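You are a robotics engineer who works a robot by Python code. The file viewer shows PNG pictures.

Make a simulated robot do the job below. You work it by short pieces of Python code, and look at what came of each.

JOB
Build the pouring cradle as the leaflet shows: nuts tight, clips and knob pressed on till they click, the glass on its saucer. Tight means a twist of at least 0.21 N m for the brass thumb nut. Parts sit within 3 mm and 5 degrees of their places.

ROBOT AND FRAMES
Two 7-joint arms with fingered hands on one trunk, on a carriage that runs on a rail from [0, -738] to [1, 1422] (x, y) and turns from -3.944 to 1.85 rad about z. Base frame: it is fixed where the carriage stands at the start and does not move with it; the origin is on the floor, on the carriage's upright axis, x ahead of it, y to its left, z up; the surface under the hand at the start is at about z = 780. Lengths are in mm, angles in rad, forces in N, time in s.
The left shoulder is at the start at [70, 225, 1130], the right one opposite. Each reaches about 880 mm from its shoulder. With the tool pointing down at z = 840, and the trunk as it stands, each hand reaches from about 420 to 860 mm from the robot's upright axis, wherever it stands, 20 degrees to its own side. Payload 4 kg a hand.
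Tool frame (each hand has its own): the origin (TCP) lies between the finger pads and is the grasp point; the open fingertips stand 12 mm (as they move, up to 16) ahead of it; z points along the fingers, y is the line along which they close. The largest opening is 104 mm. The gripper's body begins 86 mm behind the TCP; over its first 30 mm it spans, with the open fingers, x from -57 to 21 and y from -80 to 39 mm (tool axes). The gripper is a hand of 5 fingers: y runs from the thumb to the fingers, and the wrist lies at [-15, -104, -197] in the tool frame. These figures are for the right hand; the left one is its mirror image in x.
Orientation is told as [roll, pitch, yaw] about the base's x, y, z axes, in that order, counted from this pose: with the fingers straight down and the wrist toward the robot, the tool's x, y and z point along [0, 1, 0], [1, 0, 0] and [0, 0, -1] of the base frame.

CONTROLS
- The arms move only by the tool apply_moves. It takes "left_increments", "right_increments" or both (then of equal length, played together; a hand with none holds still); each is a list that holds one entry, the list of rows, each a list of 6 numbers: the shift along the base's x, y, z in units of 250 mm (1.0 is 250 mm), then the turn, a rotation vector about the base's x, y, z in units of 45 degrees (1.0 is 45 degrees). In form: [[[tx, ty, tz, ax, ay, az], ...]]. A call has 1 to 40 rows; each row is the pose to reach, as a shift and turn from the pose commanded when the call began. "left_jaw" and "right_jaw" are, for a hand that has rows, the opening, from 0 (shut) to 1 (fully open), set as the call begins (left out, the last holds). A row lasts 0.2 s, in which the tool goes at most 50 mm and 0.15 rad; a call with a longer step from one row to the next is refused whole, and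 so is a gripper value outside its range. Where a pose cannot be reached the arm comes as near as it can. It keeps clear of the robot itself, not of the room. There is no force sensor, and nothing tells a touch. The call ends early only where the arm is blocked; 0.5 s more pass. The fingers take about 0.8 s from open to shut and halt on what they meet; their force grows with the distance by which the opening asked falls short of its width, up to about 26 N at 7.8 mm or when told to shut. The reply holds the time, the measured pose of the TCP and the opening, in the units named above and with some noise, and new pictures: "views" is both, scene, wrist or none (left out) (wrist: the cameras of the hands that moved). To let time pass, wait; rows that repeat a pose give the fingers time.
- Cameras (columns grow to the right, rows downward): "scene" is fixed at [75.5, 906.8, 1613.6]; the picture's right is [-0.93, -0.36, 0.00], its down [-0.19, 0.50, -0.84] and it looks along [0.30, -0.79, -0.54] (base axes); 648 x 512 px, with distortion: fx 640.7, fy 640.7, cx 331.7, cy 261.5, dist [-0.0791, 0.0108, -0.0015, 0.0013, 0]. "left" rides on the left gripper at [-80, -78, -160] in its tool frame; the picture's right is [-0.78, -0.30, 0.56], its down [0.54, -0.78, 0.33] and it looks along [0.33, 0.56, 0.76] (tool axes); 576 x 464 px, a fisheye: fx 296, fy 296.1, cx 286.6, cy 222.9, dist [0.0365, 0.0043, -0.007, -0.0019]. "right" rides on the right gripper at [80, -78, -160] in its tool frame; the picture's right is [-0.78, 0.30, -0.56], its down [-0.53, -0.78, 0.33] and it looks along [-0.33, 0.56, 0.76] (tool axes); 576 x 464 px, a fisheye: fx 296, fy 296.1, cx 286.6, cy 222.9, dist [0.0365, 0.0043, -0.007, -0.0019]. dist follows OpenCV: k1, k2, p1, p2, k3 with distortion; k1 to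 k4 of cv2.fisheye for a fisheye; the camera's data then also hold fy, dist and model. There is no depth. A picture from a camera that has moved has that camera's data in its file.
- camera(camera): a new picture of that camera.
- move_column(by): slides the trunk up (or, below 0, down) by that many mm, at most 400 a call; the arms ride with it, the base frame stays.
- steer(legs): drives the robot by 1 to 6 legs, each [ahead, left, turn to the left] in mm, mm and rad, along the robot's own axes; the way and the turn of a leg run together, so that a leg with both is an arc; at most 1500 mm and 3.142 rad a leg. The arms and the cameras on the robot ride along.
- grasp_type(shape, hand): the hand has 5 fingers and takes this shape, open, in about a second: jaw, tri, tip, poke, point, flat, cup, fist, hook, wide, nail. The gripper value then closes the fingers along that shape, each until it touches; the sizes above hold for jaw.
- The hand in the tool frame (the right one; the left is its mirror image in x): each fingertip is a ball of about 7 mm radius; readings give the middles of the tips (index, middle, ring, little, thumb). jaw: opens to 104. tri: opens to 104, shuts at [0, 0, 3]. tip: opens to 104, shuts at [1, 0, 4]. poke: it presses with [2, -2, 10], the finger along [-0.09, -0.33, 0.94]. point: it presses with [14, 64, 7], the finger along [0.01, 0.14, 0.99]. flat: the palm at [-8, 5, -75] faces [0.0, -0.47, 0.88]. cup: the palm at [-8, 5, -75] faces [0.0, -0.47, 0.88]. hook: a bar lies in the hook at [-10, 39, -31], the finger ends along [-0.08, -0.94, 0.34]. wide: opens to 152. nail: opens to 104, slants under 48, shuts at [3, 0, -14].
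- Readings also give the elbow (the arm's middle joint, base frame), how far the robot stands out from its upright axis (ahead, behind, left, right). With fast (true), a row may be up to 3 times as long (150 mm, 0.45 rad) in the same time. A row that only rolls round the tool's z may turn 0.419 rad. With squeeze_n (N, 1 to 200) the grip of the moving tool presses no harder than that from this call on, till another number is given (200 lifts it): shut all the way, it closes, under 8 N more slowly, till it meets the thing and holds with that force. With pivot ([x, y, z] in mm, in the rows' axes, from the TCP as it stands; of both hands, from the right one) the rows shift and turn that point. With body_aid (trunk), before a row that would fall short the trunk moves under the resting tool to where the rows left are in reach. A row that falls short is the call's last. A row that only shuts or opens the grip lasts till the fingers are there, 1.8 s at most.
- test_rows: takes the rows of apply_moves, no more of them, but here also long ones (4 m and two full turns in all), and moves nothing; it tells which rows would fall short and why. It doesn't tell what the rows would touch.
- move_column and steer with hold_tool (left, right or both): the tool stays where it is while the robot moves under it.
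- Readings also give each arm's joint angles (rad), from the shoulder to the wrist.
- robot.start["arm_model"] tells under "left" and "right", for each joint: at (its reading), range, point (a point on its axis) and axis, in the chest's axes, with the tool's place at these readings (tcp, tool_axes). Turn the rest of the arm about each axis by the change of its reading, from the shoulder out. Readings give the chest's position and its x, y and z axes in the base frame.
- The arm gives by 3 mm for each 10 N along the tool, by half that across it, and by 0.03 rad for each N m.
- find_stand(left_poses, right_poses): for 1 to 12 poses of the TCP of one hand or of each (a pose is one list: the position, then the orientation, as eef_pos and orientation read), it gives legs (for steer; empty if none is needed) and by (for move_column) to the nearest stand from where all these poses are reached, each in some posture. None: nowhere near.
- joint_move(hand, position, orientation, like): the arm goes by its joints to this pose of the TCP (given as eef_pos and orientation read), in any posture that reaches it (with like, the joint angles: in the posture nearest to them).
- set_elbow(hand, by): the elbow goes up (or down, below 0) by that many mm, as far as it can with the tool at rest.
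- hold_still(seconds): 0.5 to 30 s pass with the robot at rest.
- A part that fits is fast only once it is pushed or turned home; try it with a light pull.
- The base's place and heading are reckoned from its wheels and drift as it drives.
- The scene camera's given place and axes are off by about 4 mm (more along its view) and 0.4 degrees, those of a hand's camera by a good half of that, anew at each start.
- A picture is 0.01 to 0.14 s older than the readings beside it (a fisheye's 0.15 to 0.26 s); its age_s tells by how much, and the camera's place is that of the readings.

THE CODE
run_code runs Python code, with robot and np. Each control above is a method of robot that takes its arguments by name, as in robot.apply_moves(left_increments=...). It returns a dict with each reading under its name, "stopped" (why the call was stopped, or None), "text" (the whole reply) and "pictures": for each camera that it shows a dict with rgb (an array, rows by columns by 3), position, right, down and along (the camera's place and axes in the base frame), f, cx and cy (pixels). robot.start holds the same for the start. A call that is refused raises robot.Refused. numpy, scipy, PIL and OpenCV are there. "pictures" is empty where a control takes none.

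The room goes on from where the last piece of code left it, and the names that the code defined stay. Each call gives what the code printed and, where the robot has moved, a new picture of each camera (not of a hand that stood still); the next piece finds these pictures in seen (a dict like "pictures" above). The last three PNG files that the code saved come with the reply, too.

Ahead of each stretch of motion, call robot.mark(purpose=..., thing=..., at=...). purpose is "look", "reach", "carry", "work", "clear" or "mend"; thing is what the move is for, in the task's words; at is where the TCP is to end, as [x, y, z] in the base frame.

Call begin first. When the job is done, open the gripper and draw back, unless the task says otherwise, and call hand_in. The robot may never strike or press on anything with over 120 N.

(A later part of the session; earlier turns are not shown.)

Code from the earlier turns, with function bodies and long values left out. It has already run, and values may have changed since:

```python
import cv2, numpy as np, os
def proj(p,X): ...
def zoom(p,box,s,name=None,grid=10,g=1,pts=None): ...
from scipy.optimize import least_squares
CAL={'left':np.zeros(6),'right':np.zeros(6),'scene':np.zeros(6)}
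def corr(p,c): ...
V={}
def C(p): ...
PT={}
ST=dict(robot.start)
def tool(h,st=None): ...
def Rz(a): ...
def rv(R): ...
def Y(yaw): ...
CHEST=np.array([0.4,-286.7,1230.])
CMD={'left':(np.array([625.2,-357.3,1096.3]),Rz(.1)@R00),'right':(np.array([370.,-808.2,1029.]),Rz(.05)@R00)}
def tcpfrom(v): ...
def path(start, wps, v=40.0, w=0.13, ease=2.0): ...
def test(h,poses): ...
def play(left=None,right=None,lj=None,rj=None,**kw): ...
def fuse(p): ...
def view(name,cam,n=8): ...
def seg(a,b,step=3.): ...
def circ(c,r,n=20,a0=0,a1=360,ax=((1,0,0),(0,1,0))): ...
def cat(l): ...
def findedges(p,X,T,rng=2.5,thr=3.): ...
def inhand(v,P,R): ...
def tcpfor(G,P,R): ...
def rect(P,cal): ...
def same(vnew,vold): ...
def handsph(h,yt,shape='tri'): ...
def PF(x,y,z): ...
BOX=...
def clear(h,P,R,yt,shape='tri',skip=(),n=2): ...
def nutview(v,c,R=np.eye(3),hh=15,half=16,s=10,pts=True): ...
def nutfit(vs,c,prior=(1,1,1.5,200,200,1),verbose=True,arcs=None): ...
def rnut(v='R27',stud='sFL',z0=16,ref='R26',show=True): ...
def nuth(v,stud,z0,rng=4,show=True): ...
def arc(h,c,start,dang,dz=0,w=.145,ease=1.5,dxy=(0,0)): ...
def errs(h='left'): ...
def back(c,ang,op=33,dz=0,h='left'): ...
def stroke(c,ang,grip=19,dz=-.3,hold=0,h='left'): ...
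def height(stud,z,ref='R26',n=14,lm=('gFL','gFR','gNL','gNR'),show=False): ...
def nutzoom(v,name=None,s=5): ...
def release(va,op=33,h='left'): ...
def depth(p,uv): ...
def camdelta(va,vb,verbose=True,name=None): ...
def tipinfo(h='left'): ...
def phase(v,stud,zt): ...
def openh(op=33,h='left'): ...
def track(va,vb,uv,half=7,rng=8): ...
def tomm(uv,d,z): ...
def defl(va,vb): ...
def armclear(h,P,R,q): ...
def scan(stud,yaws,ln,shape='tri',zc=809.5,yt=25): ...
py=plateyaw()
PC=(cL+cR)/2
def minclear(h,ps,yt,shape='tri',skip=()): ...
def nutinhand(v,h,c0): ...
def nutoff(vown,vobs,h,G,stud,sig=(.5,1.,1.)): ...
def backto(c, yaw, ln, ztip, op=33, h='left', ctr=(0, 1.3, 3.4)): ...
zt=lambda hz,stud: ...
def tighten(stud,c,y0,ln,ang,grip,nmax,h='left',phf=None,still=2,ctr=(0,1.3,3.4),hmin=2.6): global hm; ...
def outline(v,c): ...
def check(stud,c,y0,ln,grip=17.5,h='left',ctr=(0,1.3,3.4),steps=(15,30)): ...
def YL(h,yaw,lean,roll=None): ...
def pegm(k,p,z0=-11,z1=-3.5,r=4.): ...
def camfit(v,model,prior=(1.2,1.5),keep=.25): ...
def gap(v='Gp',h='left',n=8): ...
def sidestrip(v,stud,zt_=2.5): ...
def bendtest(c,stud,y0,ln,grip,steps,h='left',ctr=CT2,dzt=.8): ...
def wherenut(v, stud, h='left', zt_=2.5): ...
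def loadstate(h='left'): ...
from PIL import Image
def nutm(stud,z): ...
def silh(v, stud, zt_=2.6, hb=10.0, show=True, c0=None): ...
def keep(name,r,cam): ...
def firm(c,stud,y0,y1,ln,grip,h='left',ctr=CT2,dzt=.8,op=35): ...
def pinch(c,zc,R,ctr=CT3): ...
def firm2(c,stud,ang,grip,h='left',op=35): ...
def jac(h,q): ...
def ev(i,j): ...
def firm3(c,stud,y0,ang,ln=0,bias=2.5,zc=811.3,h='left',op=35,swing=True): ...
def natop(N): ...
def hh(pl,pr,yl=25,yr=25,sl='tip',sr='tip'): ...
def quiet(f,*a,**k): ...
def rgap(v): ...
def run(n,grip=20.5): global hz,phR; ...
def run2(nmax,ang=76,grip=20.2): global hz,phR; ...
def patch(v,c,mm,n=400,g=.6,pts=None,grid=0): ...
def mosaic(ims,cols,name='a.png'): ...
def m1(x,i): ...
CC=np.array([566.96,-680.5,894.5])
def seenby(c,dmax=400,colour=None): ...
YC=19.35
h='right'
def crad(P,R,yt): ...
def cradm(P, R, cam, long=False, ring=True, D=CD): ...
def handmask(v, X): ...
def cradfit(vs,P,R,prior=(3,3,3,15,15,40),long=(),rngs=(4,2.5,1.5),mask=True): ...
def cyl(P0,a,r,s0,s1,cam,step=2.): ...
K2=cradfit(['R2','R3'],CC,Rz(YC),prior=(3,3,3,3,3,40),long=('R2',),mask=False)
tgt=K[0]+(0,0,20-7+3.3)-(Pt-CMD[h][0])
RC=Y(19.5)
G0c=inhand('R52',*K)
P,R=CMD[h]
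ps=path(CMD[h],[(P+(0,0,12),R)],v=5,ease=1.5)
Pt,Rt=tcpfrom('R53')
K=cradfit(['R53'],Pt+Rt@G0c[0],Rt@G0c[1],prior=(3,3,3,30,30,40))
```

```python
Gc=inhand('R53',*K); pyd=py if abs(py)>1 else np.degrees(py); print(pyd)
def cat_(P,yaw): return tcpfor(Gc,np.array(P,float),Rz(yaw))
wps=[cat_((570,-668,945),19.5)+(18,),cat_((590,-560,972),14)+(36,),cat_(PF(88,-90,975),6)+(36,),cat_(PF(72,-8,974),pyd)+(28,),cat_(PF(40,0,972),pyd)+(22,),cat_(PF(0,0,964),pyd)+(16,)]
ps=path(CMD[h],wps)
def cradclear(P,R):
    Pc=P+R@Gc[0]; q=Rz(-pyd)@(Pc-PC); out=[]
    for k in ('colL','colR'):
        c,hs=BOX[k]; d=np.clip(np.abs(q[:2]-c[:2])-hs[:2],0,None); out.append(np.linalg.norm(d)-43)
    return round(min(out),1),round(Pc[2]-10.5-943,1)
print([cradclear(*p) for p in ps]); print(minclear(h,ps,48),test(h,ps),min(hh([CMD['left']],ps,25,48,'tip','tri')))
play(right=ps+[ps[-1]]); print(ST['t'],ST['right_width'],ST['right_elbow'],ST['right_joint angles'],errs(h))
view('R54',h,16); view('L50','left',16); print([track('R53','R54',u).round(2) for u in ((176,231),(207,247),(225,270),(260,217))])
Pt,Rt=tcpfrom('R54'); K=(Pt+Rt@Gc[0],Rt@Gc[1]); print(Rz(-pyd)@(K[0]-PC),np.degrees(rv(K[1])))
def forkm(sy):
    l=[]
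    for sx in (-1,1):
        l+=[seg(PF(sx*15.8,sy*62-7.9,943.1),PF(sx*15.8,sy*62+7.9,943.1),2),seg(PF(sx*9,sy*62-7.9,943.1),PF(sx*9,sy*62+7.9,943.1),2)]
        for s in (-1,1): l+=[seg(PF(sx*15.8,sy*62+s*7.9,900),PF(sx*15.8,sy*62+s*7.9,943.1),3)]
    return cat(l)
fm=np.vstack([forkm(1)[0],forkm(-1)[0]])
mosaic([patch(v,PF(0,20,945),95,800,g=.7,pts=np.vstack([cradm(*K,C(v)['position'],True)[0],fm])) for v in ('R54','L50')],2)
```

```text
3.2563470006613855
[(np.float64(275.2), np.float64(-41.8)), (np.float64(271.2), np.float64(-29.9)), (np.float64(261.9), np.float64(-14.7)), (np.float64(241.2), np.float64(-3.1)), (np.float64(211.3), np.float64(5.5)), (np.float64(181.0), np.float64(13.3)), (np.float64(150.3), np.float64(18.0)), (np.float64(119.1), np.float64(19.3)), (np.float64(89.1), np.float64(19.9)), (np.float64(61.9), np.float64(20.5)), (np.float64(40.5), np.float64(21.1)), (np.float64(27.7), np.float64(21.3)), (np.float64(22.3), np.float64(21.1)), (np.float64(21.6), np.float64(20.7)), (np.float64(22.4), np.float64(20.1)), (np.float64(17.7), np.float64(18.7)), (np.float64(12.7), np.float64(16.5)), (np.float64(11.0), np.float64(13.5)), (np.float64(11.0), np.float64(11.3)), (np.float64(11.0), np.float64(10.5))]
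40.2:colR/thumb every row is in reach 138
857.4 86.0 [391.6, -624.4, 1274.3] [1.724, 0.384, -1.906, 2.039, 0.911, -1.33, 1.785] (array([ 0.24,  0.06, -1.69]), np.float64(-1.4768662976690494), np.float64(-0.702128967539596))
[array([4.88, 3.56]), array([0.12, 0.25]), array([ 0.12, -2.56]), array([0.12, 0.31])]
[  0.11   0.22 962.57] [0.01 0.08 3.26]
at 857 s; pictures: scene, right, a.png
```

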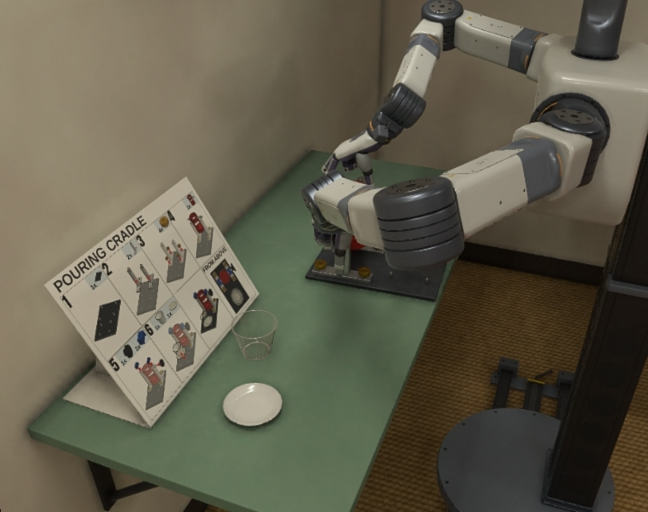

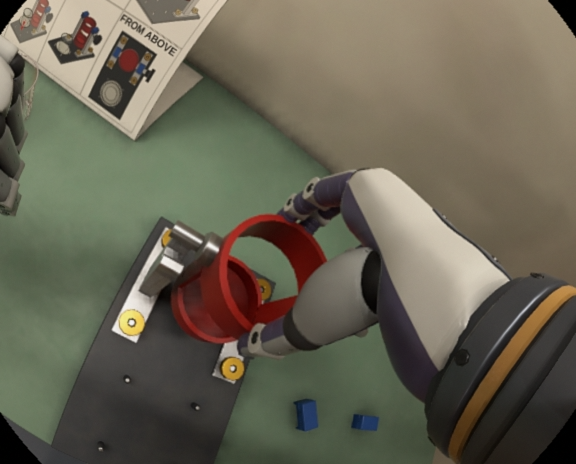

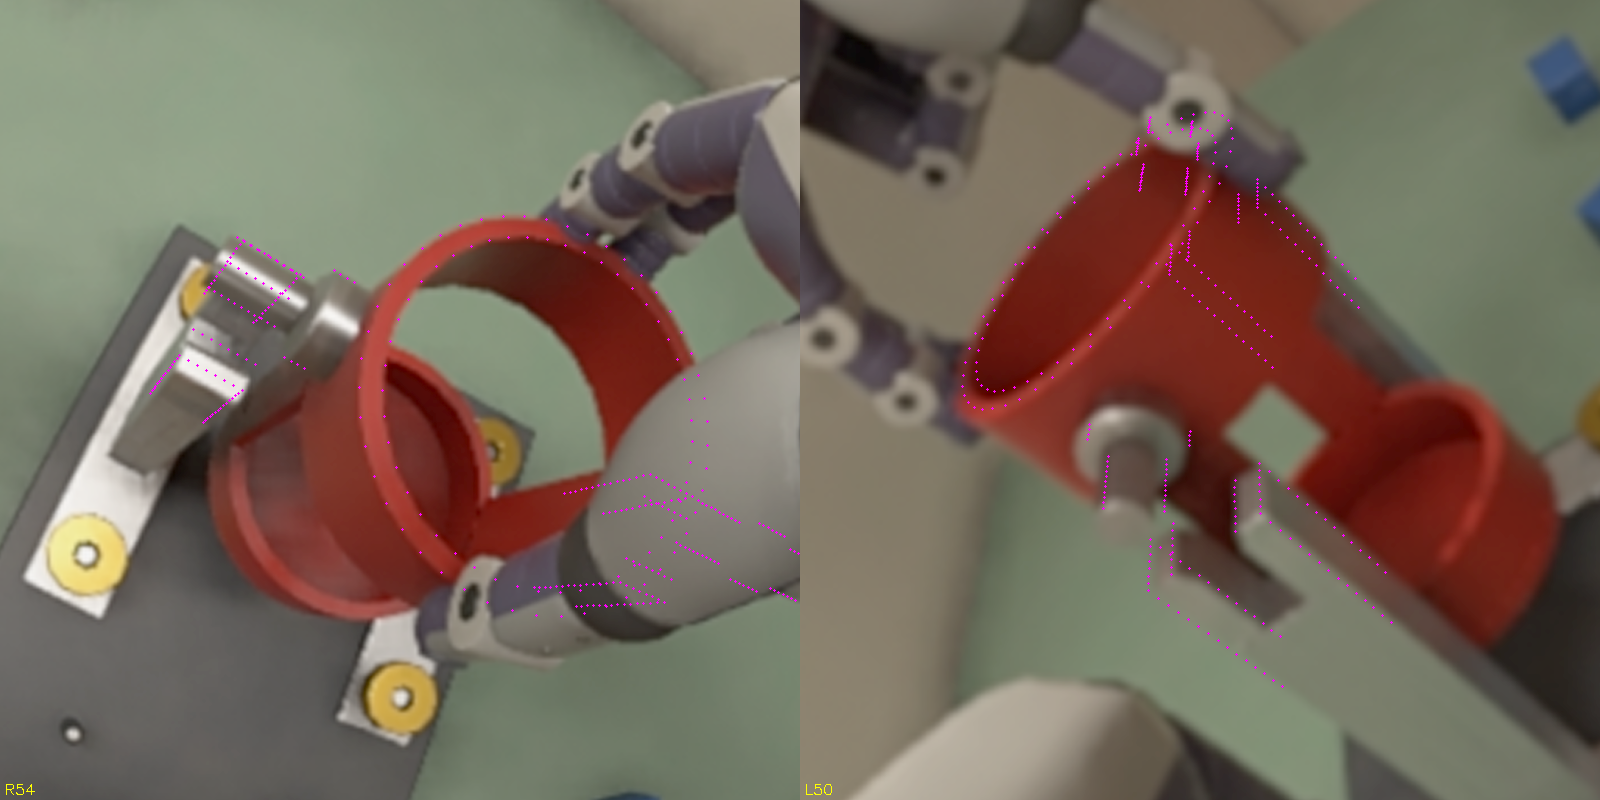

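```python
PT['tNL']=PT['sNL']+(0,0,2.4); PT['tNR']=PT['sNR']+(0,0,2.4)
E=lambda a,b,st=2:seg(PF(*a),PF(*b),st)
HT=943.1
mR=cat([circ(PT['tNL'],13.5,30),circ(PT['tNR'],13.5,14,a0=120,a1=300),E((-15.8,55,HT),(-15.8,69,HT),1.5),E((-9.3,55,HT),(-9.3,69,HT),1.5),E((-15.8,69.9,830),(-15.8,69.9,940),6),E((-15.8,54.1,830),(-15.8,54.1,940),6),E((-15,69.9,HT),(-10,69.9,HT),1.5),E((-15,54.1,HT),(-10,54.1,HT),1.5)])
camfit('R54',mR)
mL=cat([circ(PT['tNL'],13.5,30),circ(PT['tFL'],13.5,12,a0=150,a1=330),E((-15.8,55,HT),(-15.8,69,HT)),E((-15.8,54.1,850),(-15.8,54.1,940),4),E((-15.8,69.9,830),(-15.8,69.9,940),4),E((15.8,69.9,860),(15.8,69.9,940),4),E((-15,69.9,HT),(-10,69.9,HT),1.5),E((15,69.9,HT),(10,69.9,HT),1.5),E((-6,69.9,918.5),(6,69.9,918.5)),E((-67.5,47.2,800.8),(-67.5,76.8,800.8),3),E((-67.5,76.8,800.8),(60,76.8,800.8),6)])
camfit('L50',mL); camfit('L48',cat([mL,E((-15.8,-69,HT),(-15.8,-55,HT)),E((-15.8,-69.9,850),(-15.8,-69.9,940),4),E((-15.8,-54.1,830),(-15.8,-54.1,940),4),E((15.8,-54.1,860),(15.8,-54.1,940),4),E((-6,-54.1,918.5),(6,-54.1,918.5))]))
K=cradfit(['R54','L50'],*K,prior=(2,2,2,15,15,15),rngs=(2.5,1.5,1.2)); print(Rz(-pyd)@(K[0]-PC),np.degrees(rv(K[1])))
for s in (62,-62): print(Rz(-pyd)@(K[0]+K[1][:,1]*s-PC))
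mosaic([patch(v,PF(0,45,935),60,800,g=.7,pts=np.vstack([cradm(*K,C(v)['position'],False)[0],m_[0]])) for v,m_ in (('R54',mR),('L50',mL))],2)
```

```text
R54 dv [ 0.58 -2.98  1.52 -0.21 -0.17  0.18] n 103 med 0.30
L50 dv [-1.29 -0.32  1.89  0.93  0.78 -0.77] n 163 med 0.24
L48 dv [-4.3  -0.32  2.26  0.41 10.07  7.04] n 233 med 0.23
fit [ 3.15  0.87 -0.06  5.82  4.07 12.15] sd [0.13 0.12 0.13 3.42 3.14 2.8 ] n 194 med 0.32 out 28
[  3.3    0.91 962.51] [0.35 0.3  3.96]
[  2.55  62.9  962.9 ]
[  4.06 -61.09 962.12]
at 857 s; pictures: a.png
```

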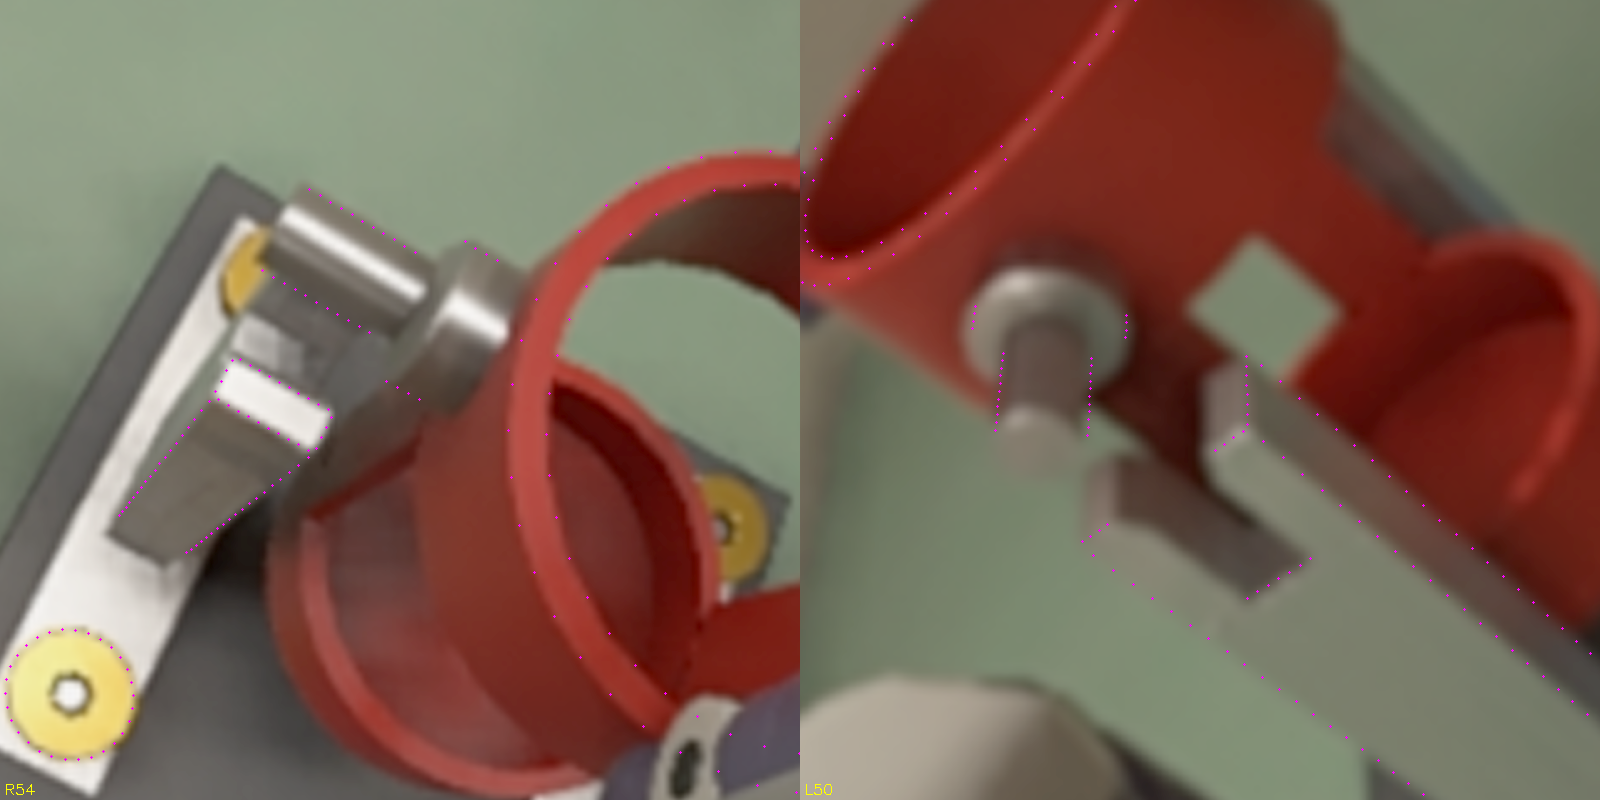

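```python
print(ST['chest position'],CHEST,ST['chest axes'],ST['robot x, y, heading'])
for v in ('R54','L50','L48','R53'): print(v,[x.round(2) for x in fuse(V[v])])
def fullm():
    l=[circ(PT[k],13.5,24) for k in ('tNL','tNR','tFL','tFR')]+[circ(PT[k]-(0,0,3),4,8) for k in ('gFL','gFR','gNL','gNR')]
    for sy in (1,-1):
        l+=[forkm(sy)]
        for s in (-1,1): l+=[E((-67.5,sy*62+s*14.8,800.8),(67.5,sy*62+s*14.8,800.8),6),E((s*67.5,sy*62-14.8,800.8),(s*67.5,sy*62+14.8,800.8),4)]
    cs=[PT['cFL'],PT['cFR'],PT['cNR'],PT['cFL']+PT['cNR']-PT['cFR']]
    l+=[seg(cs[i],cs[(i+1)%4],8) for i in range(4)]
    return cat(l)
FM=fullm()
for v in ('L48','R54'): V[v]['dv0']=V[v]['dv']; V[v]['dv']=np.zeros(6)
zoom(C('L48'),(205,35,490,230),5.5,'a.png',g=.65,grid=0,pts=FM[0]); zoom(C('R54'),(45,205,290,464),4.5,'b.png',g=.65,grid=0,pts=FM[0])
```

```text
[0.7, -287.7, 1230.5] [   0.4 -286.7 1229.3] [[1.0, 0.0015, -0.0002], [-0.0015, 1.0, 0.0001], [0.0002, -0.0001, 1.0]] [2.2, -284.6, 0.003]
R54 [array([-0.24,  0.33,  0.53]), array([ 0.66, -0.08,  0.98]), array([-0.42, -0.25, -1.51])]
L50 [array([-0.27,  0.15,  0.73]), array([0.11, 0.02, 0.21]), array([ 0.16, -0.18, -0.94])]
L48 [array([-0.41,  0.26, -0.18]), array([ 0.01,  0.14, -0.75]), array([ 0.39, -0.41,  0.92])]
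R53 [array([0.05, 0.7 , 1.25]), array([ 0.  , -0.11,  1.55]), array([-0.05, -0.59, -2.81])]
at 857 s; pictures: a.png, b.png
```

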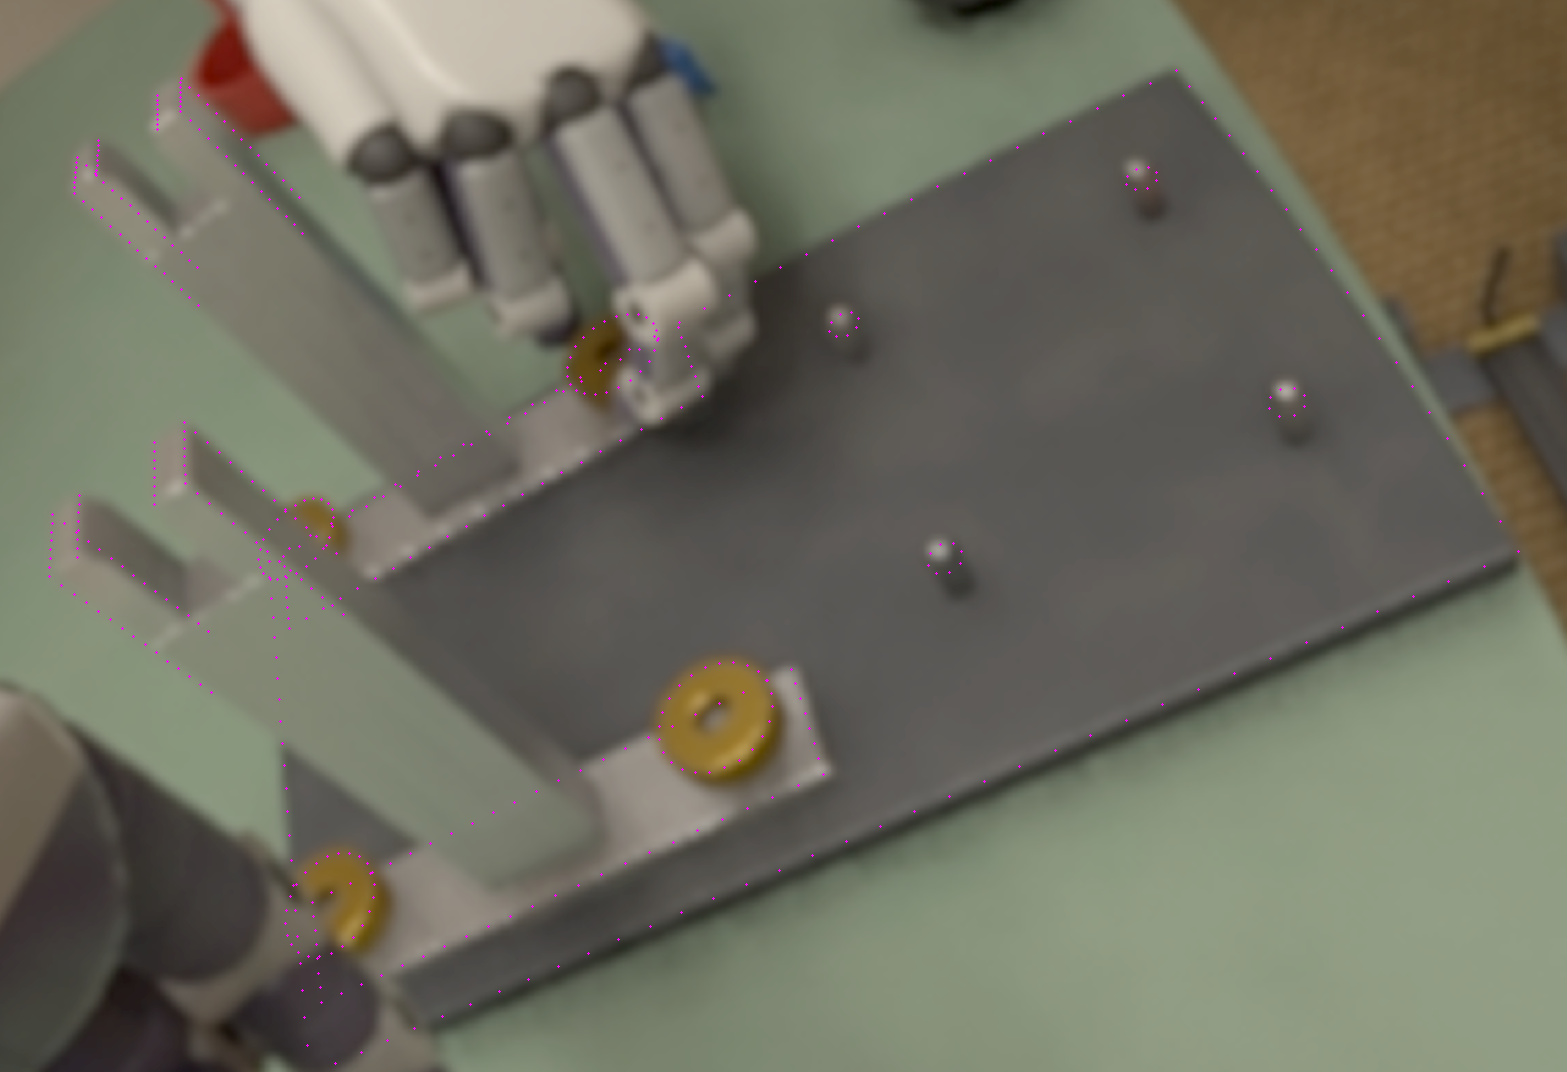

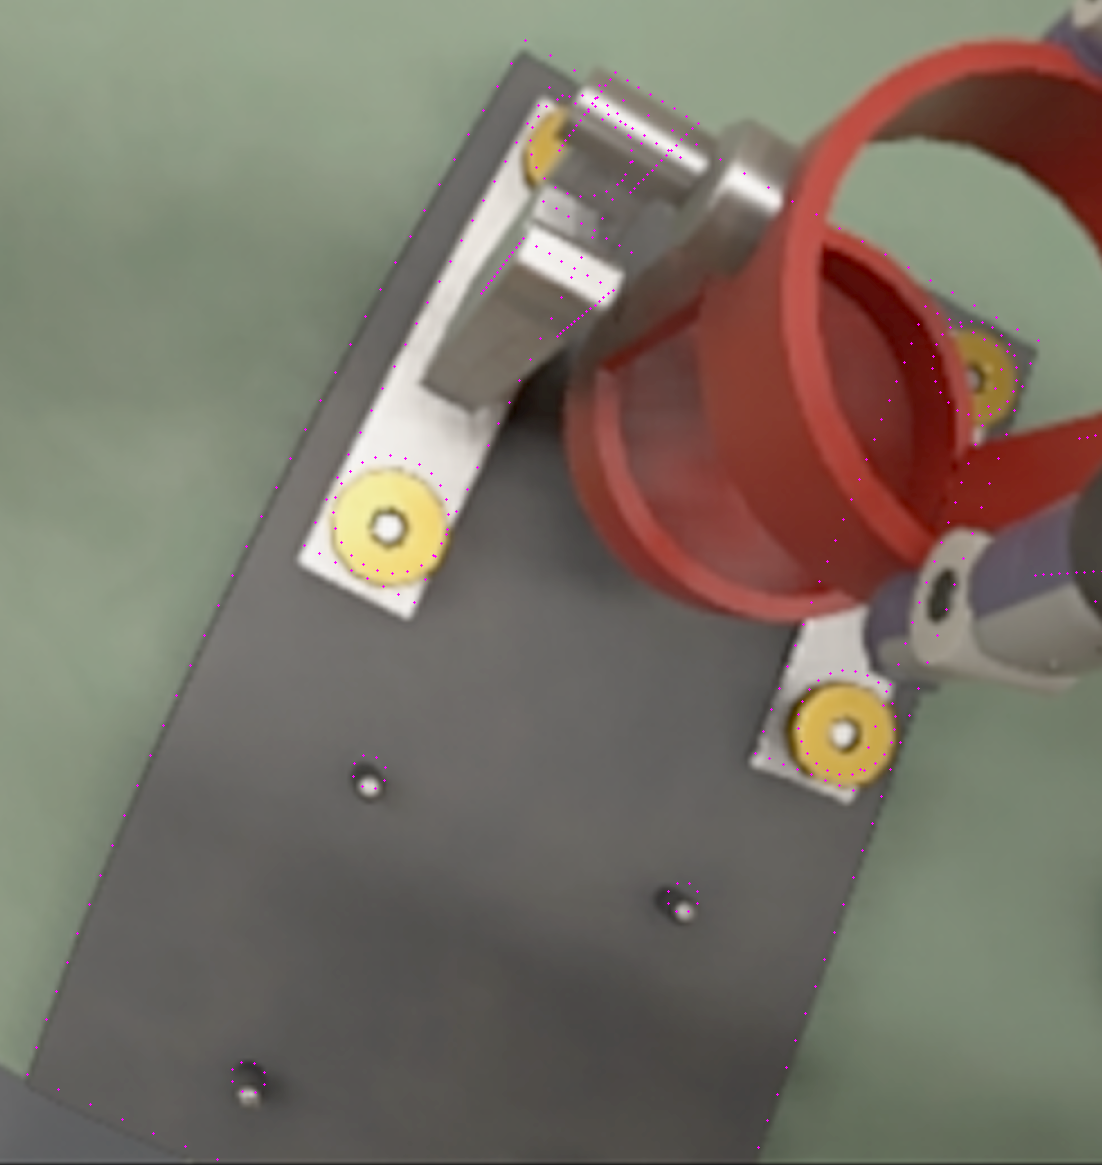

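```python
for v in ('R54',): V[v]['dv']=V[v]['dv0']
P,R=CMD[h]; d=Rz(pyd)@np.array([-3.1,-.8,0]); R2_=Rz(-.4)@R
ps=path(CMD[h],[(P+d+(0,0,-8),R2_,5.),(P+d+(0,0,-24),R2_,5.)],ease=1.5); play(right=ps+[ps[-1]]); print(errs(h))
view('R55',h,16); view('L51','left',16); same('L51','L50'); print([track('R54','R55',u).round(2) for u in ((207,247),(260,217),(235,325))])
V['R55']['dv']=V['R54']['dv'].copy(); camfit('R55',mR)
K=cradfit(['R55','L51'],K[0]+d+(0,0,-24),Rz(-.4)@K[1],prior=(2,2,2,15,15,15),rngs=(2.5,1.5,1.2)); print(Rz(-pyd)@(K[0]-PC),np.degrees(rv(K[1])))
mosaic([patch(v,PF(0,45,935),60,800,g=.7,pts=np.vstack([cradm(*K,C(v)['position'],False)[0],m_[0]])) for v,m_ in (('R55',mR),('L51',mL))],2)
```

```text
(array([ 0.86,  0.14, -0.25]), np.float64(0.5079283541737373), np.float64(-0.5627095975729048))
[array([-0.06,  1.31]), array([-0.06,  0.19]), array([ 0.5 , -0.12])]
R55 dv [ 1.05 -1.12 -0.41 -0.6  -0.09  0.17] n 100 med 0.30
fit [ -0.94  -1.38   2.36 -45.02   8.4   -8.78] sd [0.12 0.1  0.13 3.23 3.03 2.74] n 200 med 0.29 out 31
[ -0.82  -1.22 940.87] [-2.21  0.86  3.04]
at 859 s; pictures: scene, right, a.png
```

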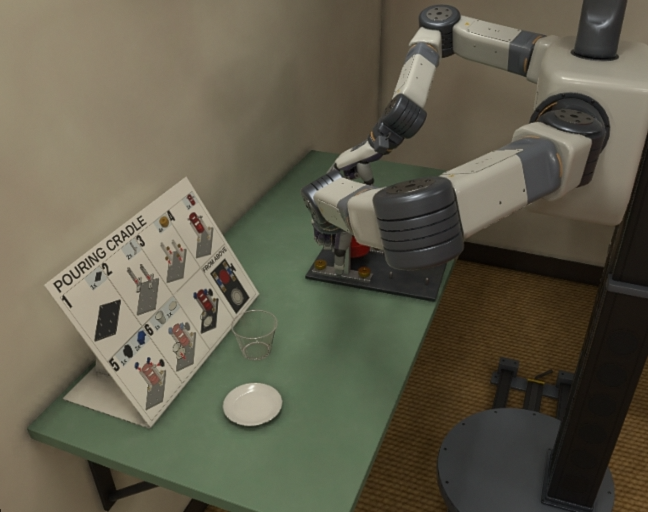

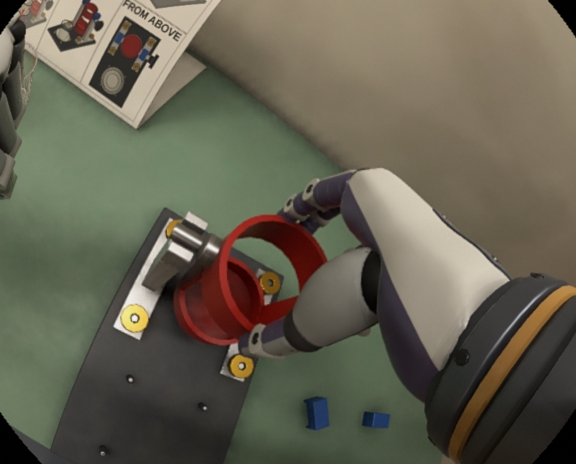

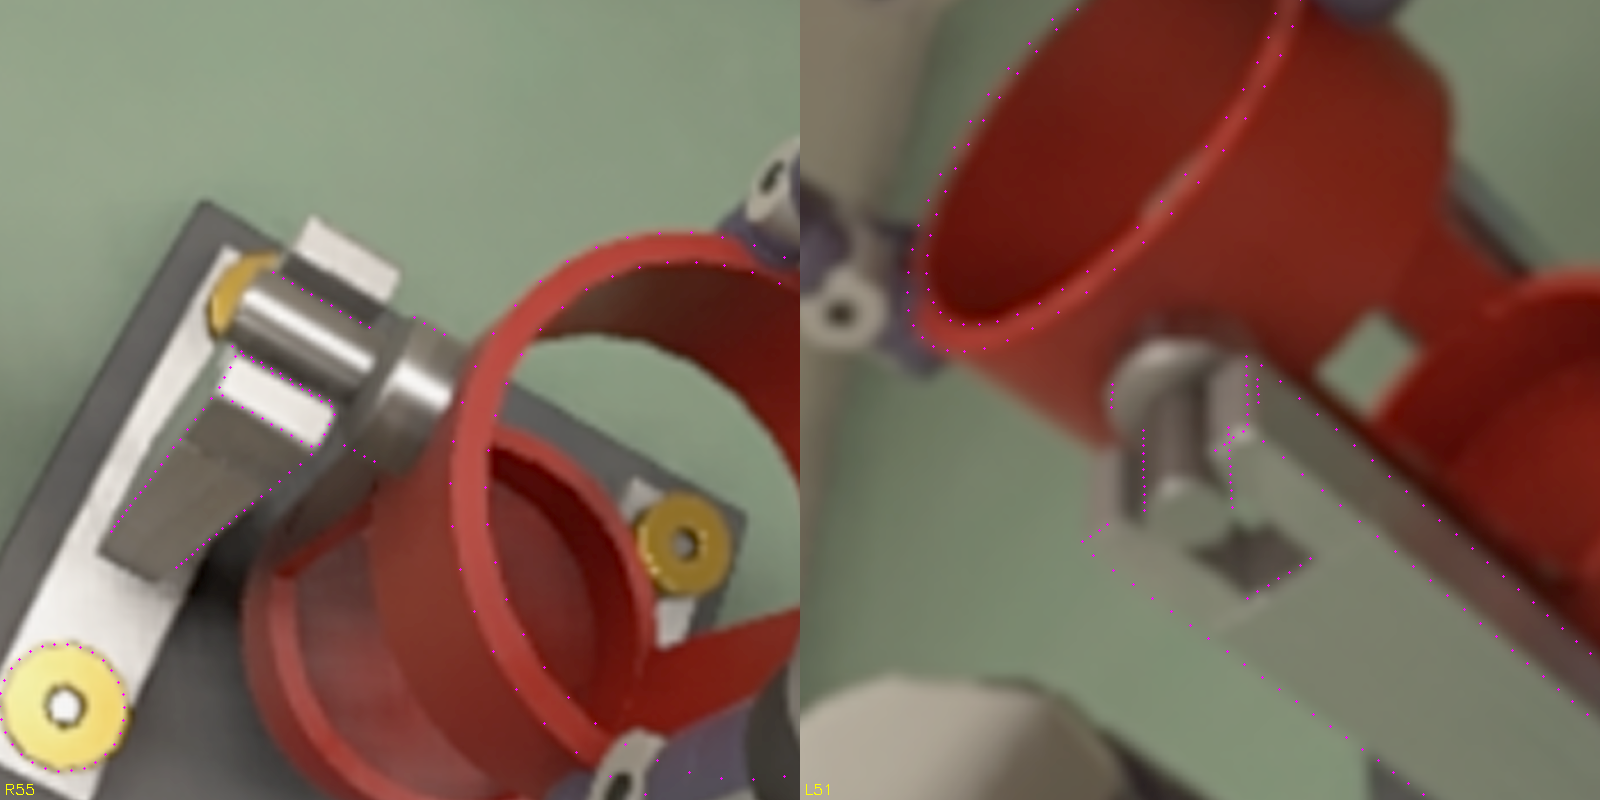

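```python
UO={1:np.zeros(3),-1:np.zeros(3)}   # dx, dy, dH of each upright in the plate frame
def solids(Xp):
    x,y,z=Xp[...,0],Xp[...,1],Xp[...,2]; e=.5; ins=(z<792.7-e)&(z>700)
    for sy in (1,-1):
        yy=np.abs(y-sy*62)
        ins|=(np.abs(x)<15.8-e)&(yy<7.9-e)&(z<HT-e)&~((np.abs(x)<7+np.clip((z-937)/3,0,2)+e)&(z>918.5-e))
        ins|=(np.abs(x)<67.5-e)&(yy<14.8-e)&(z<800.8-e)
        ins|=(np.hypot(np.abs(x)-52,yy)<13.5-e)&(z<815.8-e)
    return ins
def toP(X): return (X-PC)@Rz(pyd)
def visible(v,X,extra=None):
    p=C(v); d=p['position']-X; L=np.linalg.norm(d,axis=1); d/=L[:,None]; t=np.arange(1.5,260,1.5)
    S=X[:,None]+d[:,None]*t[None,:,None]; Sp=toP(S); hid=solids(Sp)
    if extra is not None: hid|=extra(S)
    ok=~(hid&(t[None]<L[:,None])).any(1)
    for h_ in ('left','right'):
        s=p['st']; yt=s[h_+'_width']/2+7; Xh,r,nm=handsph(h_,yt,'tip' if s.get(h_+'_shape')=='tip' else 'tri'); P,R=tool(h_,s); Xh=Xh@R.T+P
        k=np.array([not(h_==p['cam'] and n in('cam','wrist')) for n in nm]); Xh=Xh[k]; r=r[k]
        w=Xh[None]-X[:,None]; a=np.clip((w*d[:,None]).sum(2),0,L[:,None]); ok&=~(np.linalg.norm(w-a[...,None]*d[:,None],axis=2)<r+5).any(1)
    U=proj(p,X); H,W=p['rgb'].shape[:2]
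    return ok&(U[:,0]>5)&(U[:,0]<W-6)&(U[:,1]>5)&(U[:,1]<H-6)&((-d@p['along'])>.35)
def colm(sy):
    l=[]; y0=sy*62; S=lambda a,b,st=2.03:seg(np.array(a,float),np.array(b,float),st)
    for sx in (-1,1):
        l+=[S((sx*15.8,y0-6.5,HT),(sx*15.8,y0+6.5,HT))]
        for s in (-1,1): l+=[S((sx*15.8,y0+s*7.9,812),(sx*15.8,y0+s*7.9,940),5.03),S((sx*14.7,y0+s*7.9,HT),(sx*10.3,y0+s*7.9,HT))]
    return cat(l)
def basem():
    l=[circ(PT[k],13.5,24) for k in ('tNL','tNR','tFL','tFR')]
    cs=[PT['cFL'],PT['cFR'],PT['cNR'],PT['cFL']+PT['cNR']-PT['cFR']]
    l+=[seg(cs[i],cs[(i+1)%4],10.03) for i in range(4)]
    return cat(l)
BM=basem(); CM={sy:colm(sy) for sy in (1,-1)}
def colw(sy,o):
    X,T=CM[sy]; X=X+np.array([o[0],o[1],0])+np.outer(X[:,2]>942,[0,0,o[2]]); return X@Rz(pyd).T+PC,T@Rz(pyd).T
print(PC)
vs=['L48','R40','L41','Q9','Qi','Q0','L40','R31','L44','Rq']; nonut={'L48':[],'Q0':[],'Rq':[]}
vis={}
for v in vs:
    b=visible(v,BM[0])
    if v not in nonut: b[24:48]=False
    vis[v]=(b,visible(v,colw(1,UO[1])[0]),visible(v,colw(-1,UO[-1])[0])); print(v,[int(k.sum()) for k in vis[v]])
def mk(x,i):
    v=vs[i]; ms=[BM,colw(1,x[:3]),colw(-1,x[3:6])]; return cat([(m[0][k],m[1][k]) for m,k in zip(ms,vis[v])])
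x=np.zeros(6+6*len(vs)); cam=lambda x,i:corr(V[vs[i]],CAL[V[vs[i]]['cam']]+x[6+6*i:12+6*i])
for rg in (3.5,2.5,1.5):
    Ed=[findedges(cam(x,i),*mk(x,i),rg,4) for i in range(len(vs))]
    f=lambda x:np.concatenate([(((proj(cam(x,i),mk(x,i)[0])-e[0])*e[1]).sum(1)/.5)[e[2]] for i,e in enumerate(Ed)]+[x[:6]/1.5,x[6:]/np.tile([1.5]*3+[3]*3,len(vs))])
    s=least_squares(f,x,loss='cauchy'); x=s.x
print(x[:6],np.sqrt(np.diag(np.linalg.inv(s.jac.T@s.jac)))[:6]); print(x[6:].reshape(-1,6).round(1)); xu=x
```

```text
[ 496.31 -296.91    0.  ]
L48 [109, 104, 95]
R40 [135, 20, 80]
L41 [89, 42, 104]
Q9 [100, 51, 104]
Qi [93, 104, 72]
Q0 [101, 0, 15]
L40 [100, 25, 0]
R31 [129, 19, 80]
L44 [61, 36, 1]
Rq [102, 0, 18]
[-0.9   0.62 -0.26  0.48  0.28 -0.56] [0.09 0.1  0.19 0.09 0.14 0.13]
[[-1.9 -1.8  0.9 -4.8  5.8  0.7]
 [-1.5  0.3 -0.2  1.   3.7 -0. ]
 [-1.1 -0.5 -0.2 -4.3  1.5 -0.9]
 [-0.4 -0.5  0.8 -2.4  1.7 -0. ]
 [-0.5  0.2  0.6 -4.2  0.6  1. ]
 [ 1.1  0.6 -0.2 -0.2 -1.1  1.2]
 [-0.9  1.5  1.5  2.1  1.7 -1.1]
 [-0.5  0.6  1.3  0.6 -0.7 -2.7]
 [-1.1  0.1  1.7 -2.   4.3  1.9]
 [-0.8 -0.   0.9 -4.5  1.8  3. ]]
at 859 s; pictures: none, as the robot has not moved
```

```python
UO={1:xu[:3].copy(),-1:xu[3:6].copy()}
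P,R=CMD[h]; d=Rz(pyd)@np.array([1.5,.7,0]); R2_=Rz(.85)@R
ps=path(CMD[h],[(P+d+(0,0,-.5),R2_,2.),(P+d+(0,0,-9),R2_,4.)],ease=1.5); play(right=ps+[ps[-1]]); print(errs(h))
view('R56',h,16); view('L52','left',16); same('L52','L50'); print([track('R54','R56',u).round(2) for u in ((207,247),(260,217),(235,325),(180,300))])
V['R56']['dv']=V['R55']['dv'].copy(); camfit('R56',mR)
K=cradfit(['R56','L52'],K[0]+d+(0,0,-9),Rz(.85)@K[1],prior=(2,2,2,30,15,15),rngs=(2.5,1.5,1.2)); print(Rz(-pyd)@(K[0]-PC),np.degrees(rv(K[1])))
mosaic([patch(v,PF(0,45,935),60,800,g=.7,pts=np.vstack([cradm(*K,C(v)['position'],False)[0],m_[0]])) for v,m_ in (('R56',mR),('L52',mL))],2)
```

```text
(array([ 1.23, -0.34, -1.76]), np.float64(1.6736099445669526), np.float64(-2.599124342610755))
[array([0.94, 0.5 ]), array([1.5 , 0.25]), array([1.  , 0.06]), array([0.06, 0.38])]
R56 dv [ 0.29 -0.66 -0.55 -0.49 -0.19 -0.54] n 102 med 0.26
fit [ -1.08  -0.18  -1.13  29.95   2.37 -10.46] sd [0.13 0.11 0.13 3.09 2.98 2.71] n 190 med 0.31 out 22
[ -0.41  -0.63 930.74] [-0.49  0.93  3.31]
at 861 s; pictures: scene, right, a.png
```

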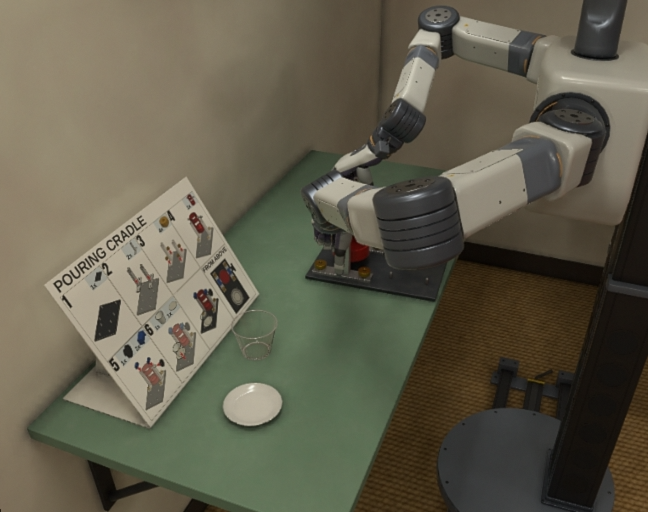

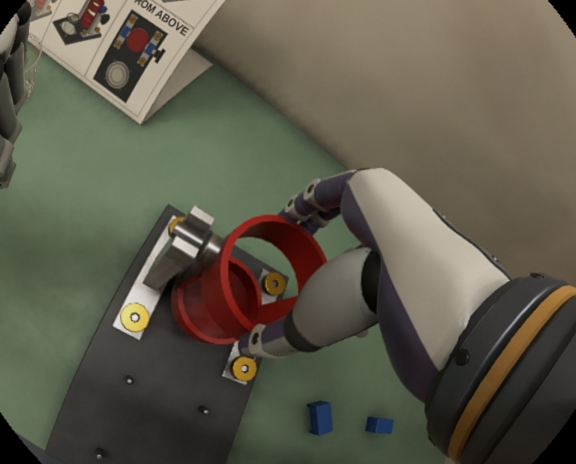

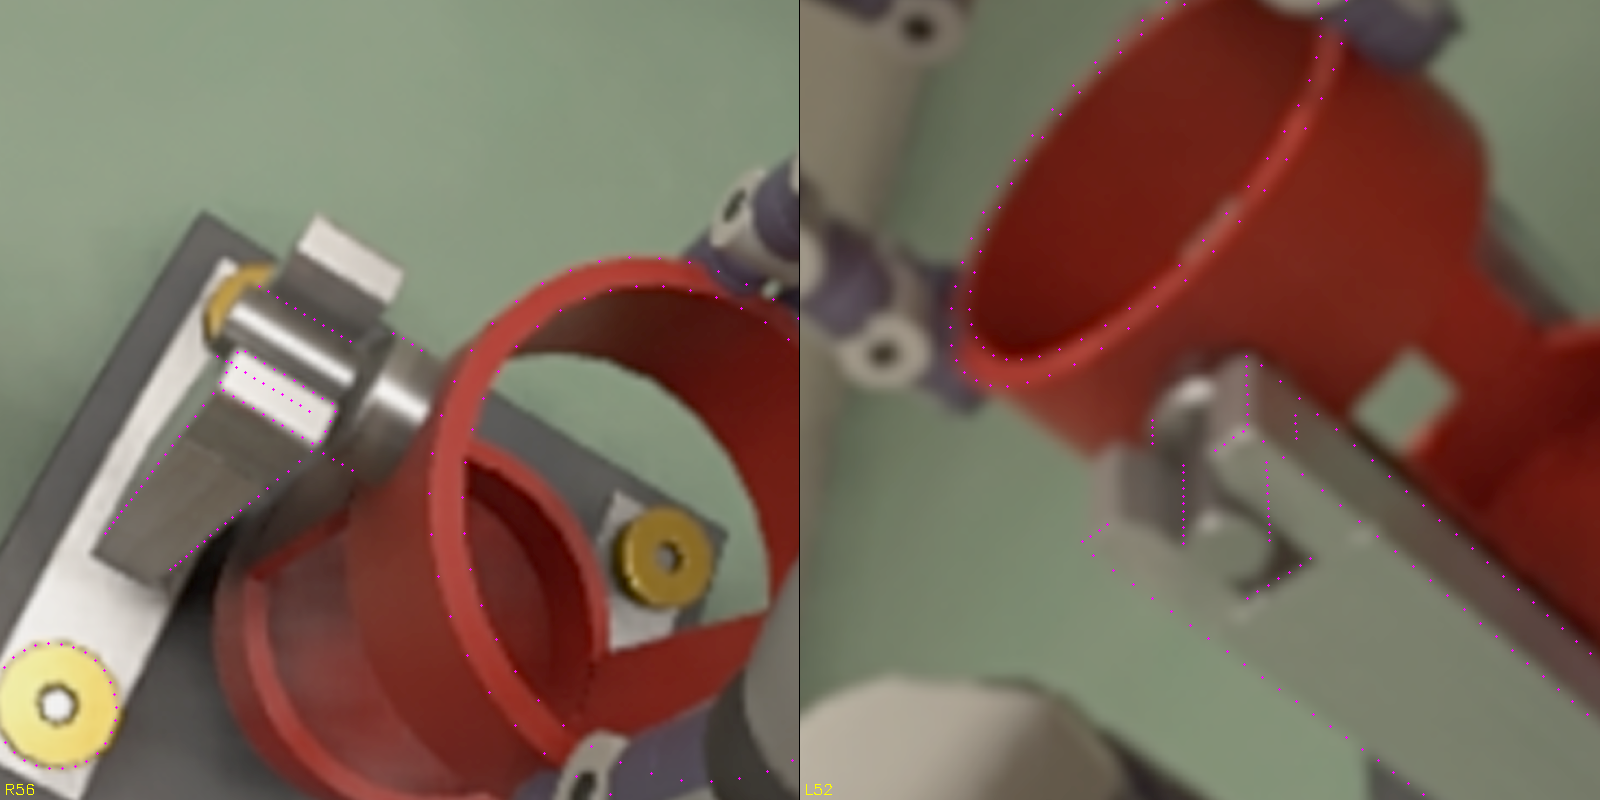

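```python
P,R=CMD[h]; ps=path(CMD[h],[(P+(.2,.2,-6.7),R,3.)],ease=1.5); play(right=ps+[ps[-1]]); print(errs(h))
view('R57',h,12); view('L53','left',12); same('L53','L50'); V['R57']['dv']=V['R56']['dv'].copy(); camfit('R57',mR)
K=cradfit(['R57','L53'],K[0]+(0,0,-6.3),K[1],prior=(2,2,2,30,15,15),rngs=(2.5,1.5,1.2)); print(toP(K[0]),np.degrees(rv(K[1])))
if abs(K[0][2]-924.5)<1.6:
    robot.mark(purpose='clear',thing='cradle',at=(CMD[h][0]+(0,0,45)).round(0).tolist())
    openh(98,h); view('R58',h,16); view('L54','left',16); same('L54','L50'); V['R58']['dv']=V['R57']['dv'].copy(); camfit('R58',mR)
    K=cradfit(['R58','L54'],*K,prior=(2,2,2,30,30,15),rngs=(2.5,1.5,1.2)); print(toP(K[0]),np.degrees(rv(K[1])))
    mosaic([patch(v,PF(0,45,925),70,800,g=.7,pts=np.vstack([cradm(*K,C(v)['position'],False)[0],m_[0]])) for v,m_ in (('R58',mR),('L54',mL))],2)
k1=np.array([435,-497,797.]); k2=np.array([445,-625,797.])
for k in (k1,k2): print(seenby(k,420,lambda c:c[2]>1.3*c[0]))
```

```text
(array([ 1.08, -0.09, -1.5 ]), np.float64(1.6736099445669526), np.float64(-1.4928242236366103))
R57 dv [ 0.02 -0.52  0.27 -0.34 -0.28 -0.08] n 104 med 0.32
fit [-0.19  0.6  -0.89  0.07  1.96 18.76] sd [0.13 0.12 0.15 3.48 3.19 2.48] n 191 med 0.31 out 21
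[ -0.57  -0.02 923.56] [-0.49  1.04  4.38]
R58 dv [-0.3  -0.47  0.62 -0.05 -0.06 -0.11] n 103 med 0.36
fit [ 0.15  0.03 -0.47  2.21 -1.81  2.61] sd [0.12 0.12 0.14 3.29 2.99 2.56] n 190 med 0.32 out 18
[ -0.42   0.   923.09] [-0.37  0.93  4.53]
[('R13', 364, 150, -66), ('R14', 305, 150, -61), ('R15', 314, -91, -78), ('R16', 309, -91, -80), ('R17', 310, -91, -80), ('R18', 310, -87, -80), ('R19', 312, -88, -79), ('R20', 309, -80, -78), ('R21', 301, -85, -77), ('R22', 300, -96, -80), ('R23', 299, -95, -80), ('R24', 293, -92, -79), ('R25', 256, 37, -62), ('L11', 330, -93, -37), ('R26', 255, 37, -62), ('R27', 254, 37, -62), ('L12', 323, -93, -36), ('Rh', 255, 37, -62), ('Lr', 420, -108, -25), ('La', 385, -98, -28), ('Ld', 419, -108, -25), ('G0', 401, -72, -15), ('G1', 418, -76, -15), ('G5', 382, -67, -16), ('Lq', 419, -108, -25), ('Lp', 367, -95, -30), ('L21', 240, -96, -53), ('R30', 254, 37, -62), ('Q0', 138, 85, -81), ('R31', 255, 37, -62), ('R40', 255, 37, -62), ('Qg', 151, 5, -67), ('Qo', 151, 4, -67), ('L44', 254, -46, -29), ('R44', 255, 37, -62), ('L45', 250, -46, -27), ('R45', 255, 37, -62), ('L46', 303, -70, -22), ('R47', 123, 105, -71), ('Rq', 117, 105, -71), ('R56', 416, -86, -49), ('R57', 411, -86, -48), ('R58', 411, -86, -48)]
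[('R25', 257, -28, -62), ('R26', 255, -28, -62), ('R27', 254, -28, -62), ('Rh', 255, -28, -62), ('L21', 332, -91, -35), ('R30', 254, -28, -62), ('R31', 255, -28, -62), ('R40', 255, -28, -62), ('L44', 353, -60, -20), ('R44', 255, -28, -62), ('L45', 351, -60, -19), ('R45', 255, -28, -62), ('R50', 306, 161, -85), ('R51', 275, 164, -85), ('R52', 275, 163, -85), ('R53', 288, 165, -85)]
at 863 s; pictures: scene, right, a.png
```

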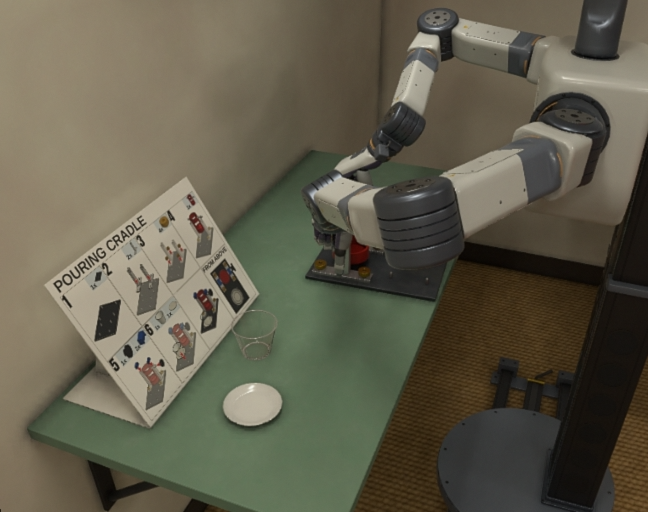

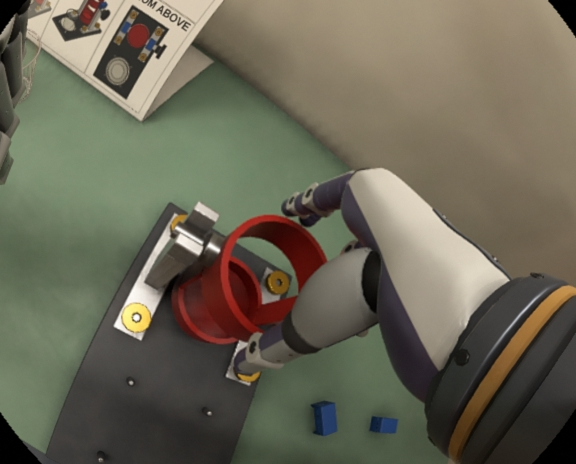

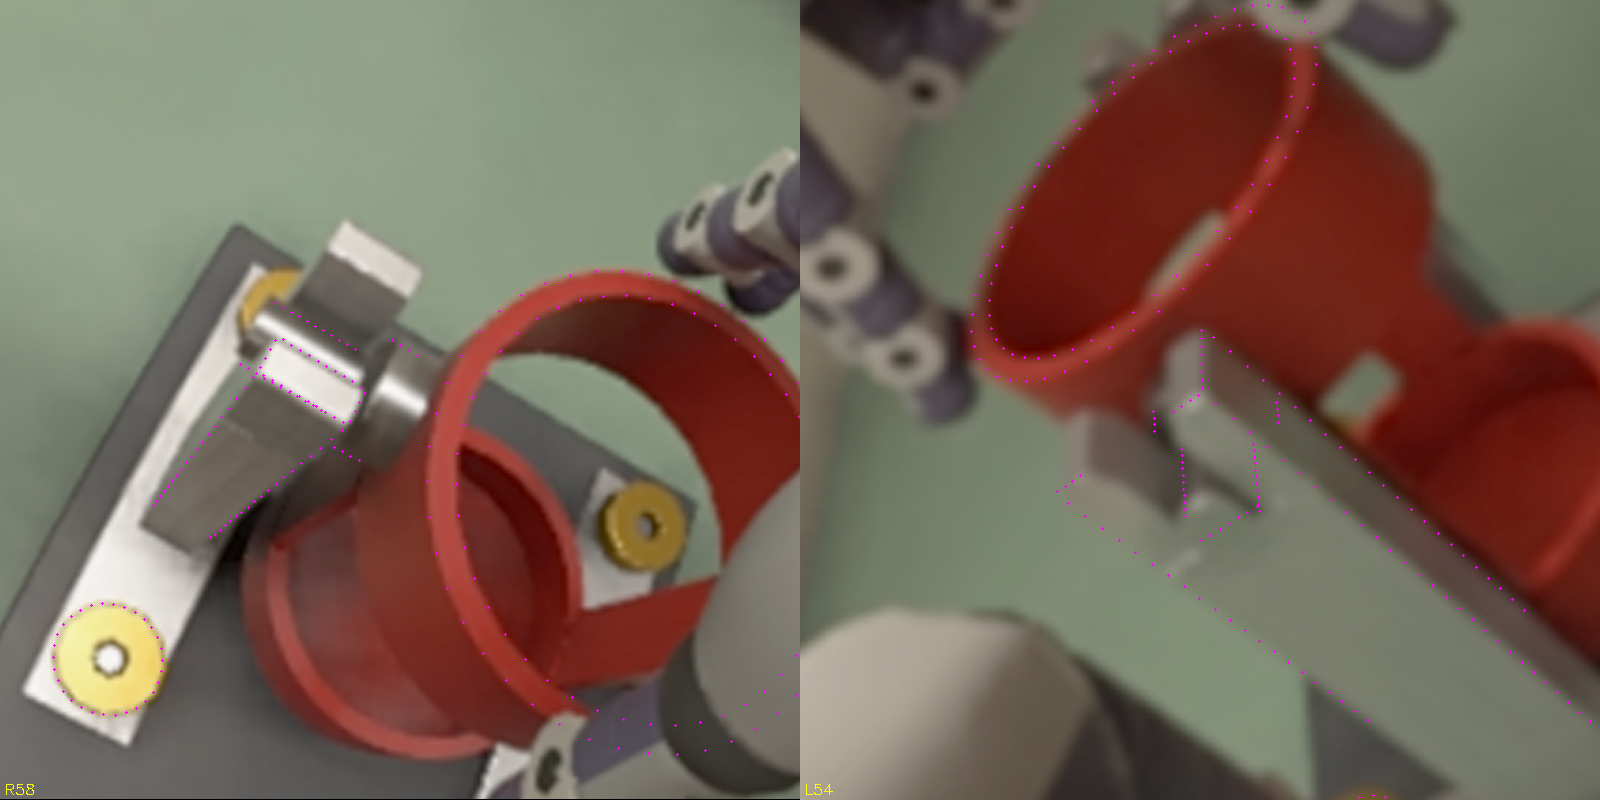

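```python
KC=K
mosaic([patch(v,k1,38,400,g=.6) for v in ('R47','Q0','Qo','R31','L44','L46','L21','G0')]+[patch(v,k2,38,400,g=.6) for v in ('R50','R31','L44','L21')],4)
# the leaflet's step 5, in the sharpest pictures
ims=[]
for v,b in (('S5',(100,335,180,415)),('S5',(185,255,265,335))): ims.append(zoom(V[v],b,8,g=.8,grid=0))
ims.append(zoom(V['R54'],(40,10,180,150),640/140,g=.8,grid=0)[:640,:640])
Image.fromarray(np.hstack([i[:638] for i in ims])).save('b.png')
```

```text
at 863 s; pictures: a.png, b.png
```

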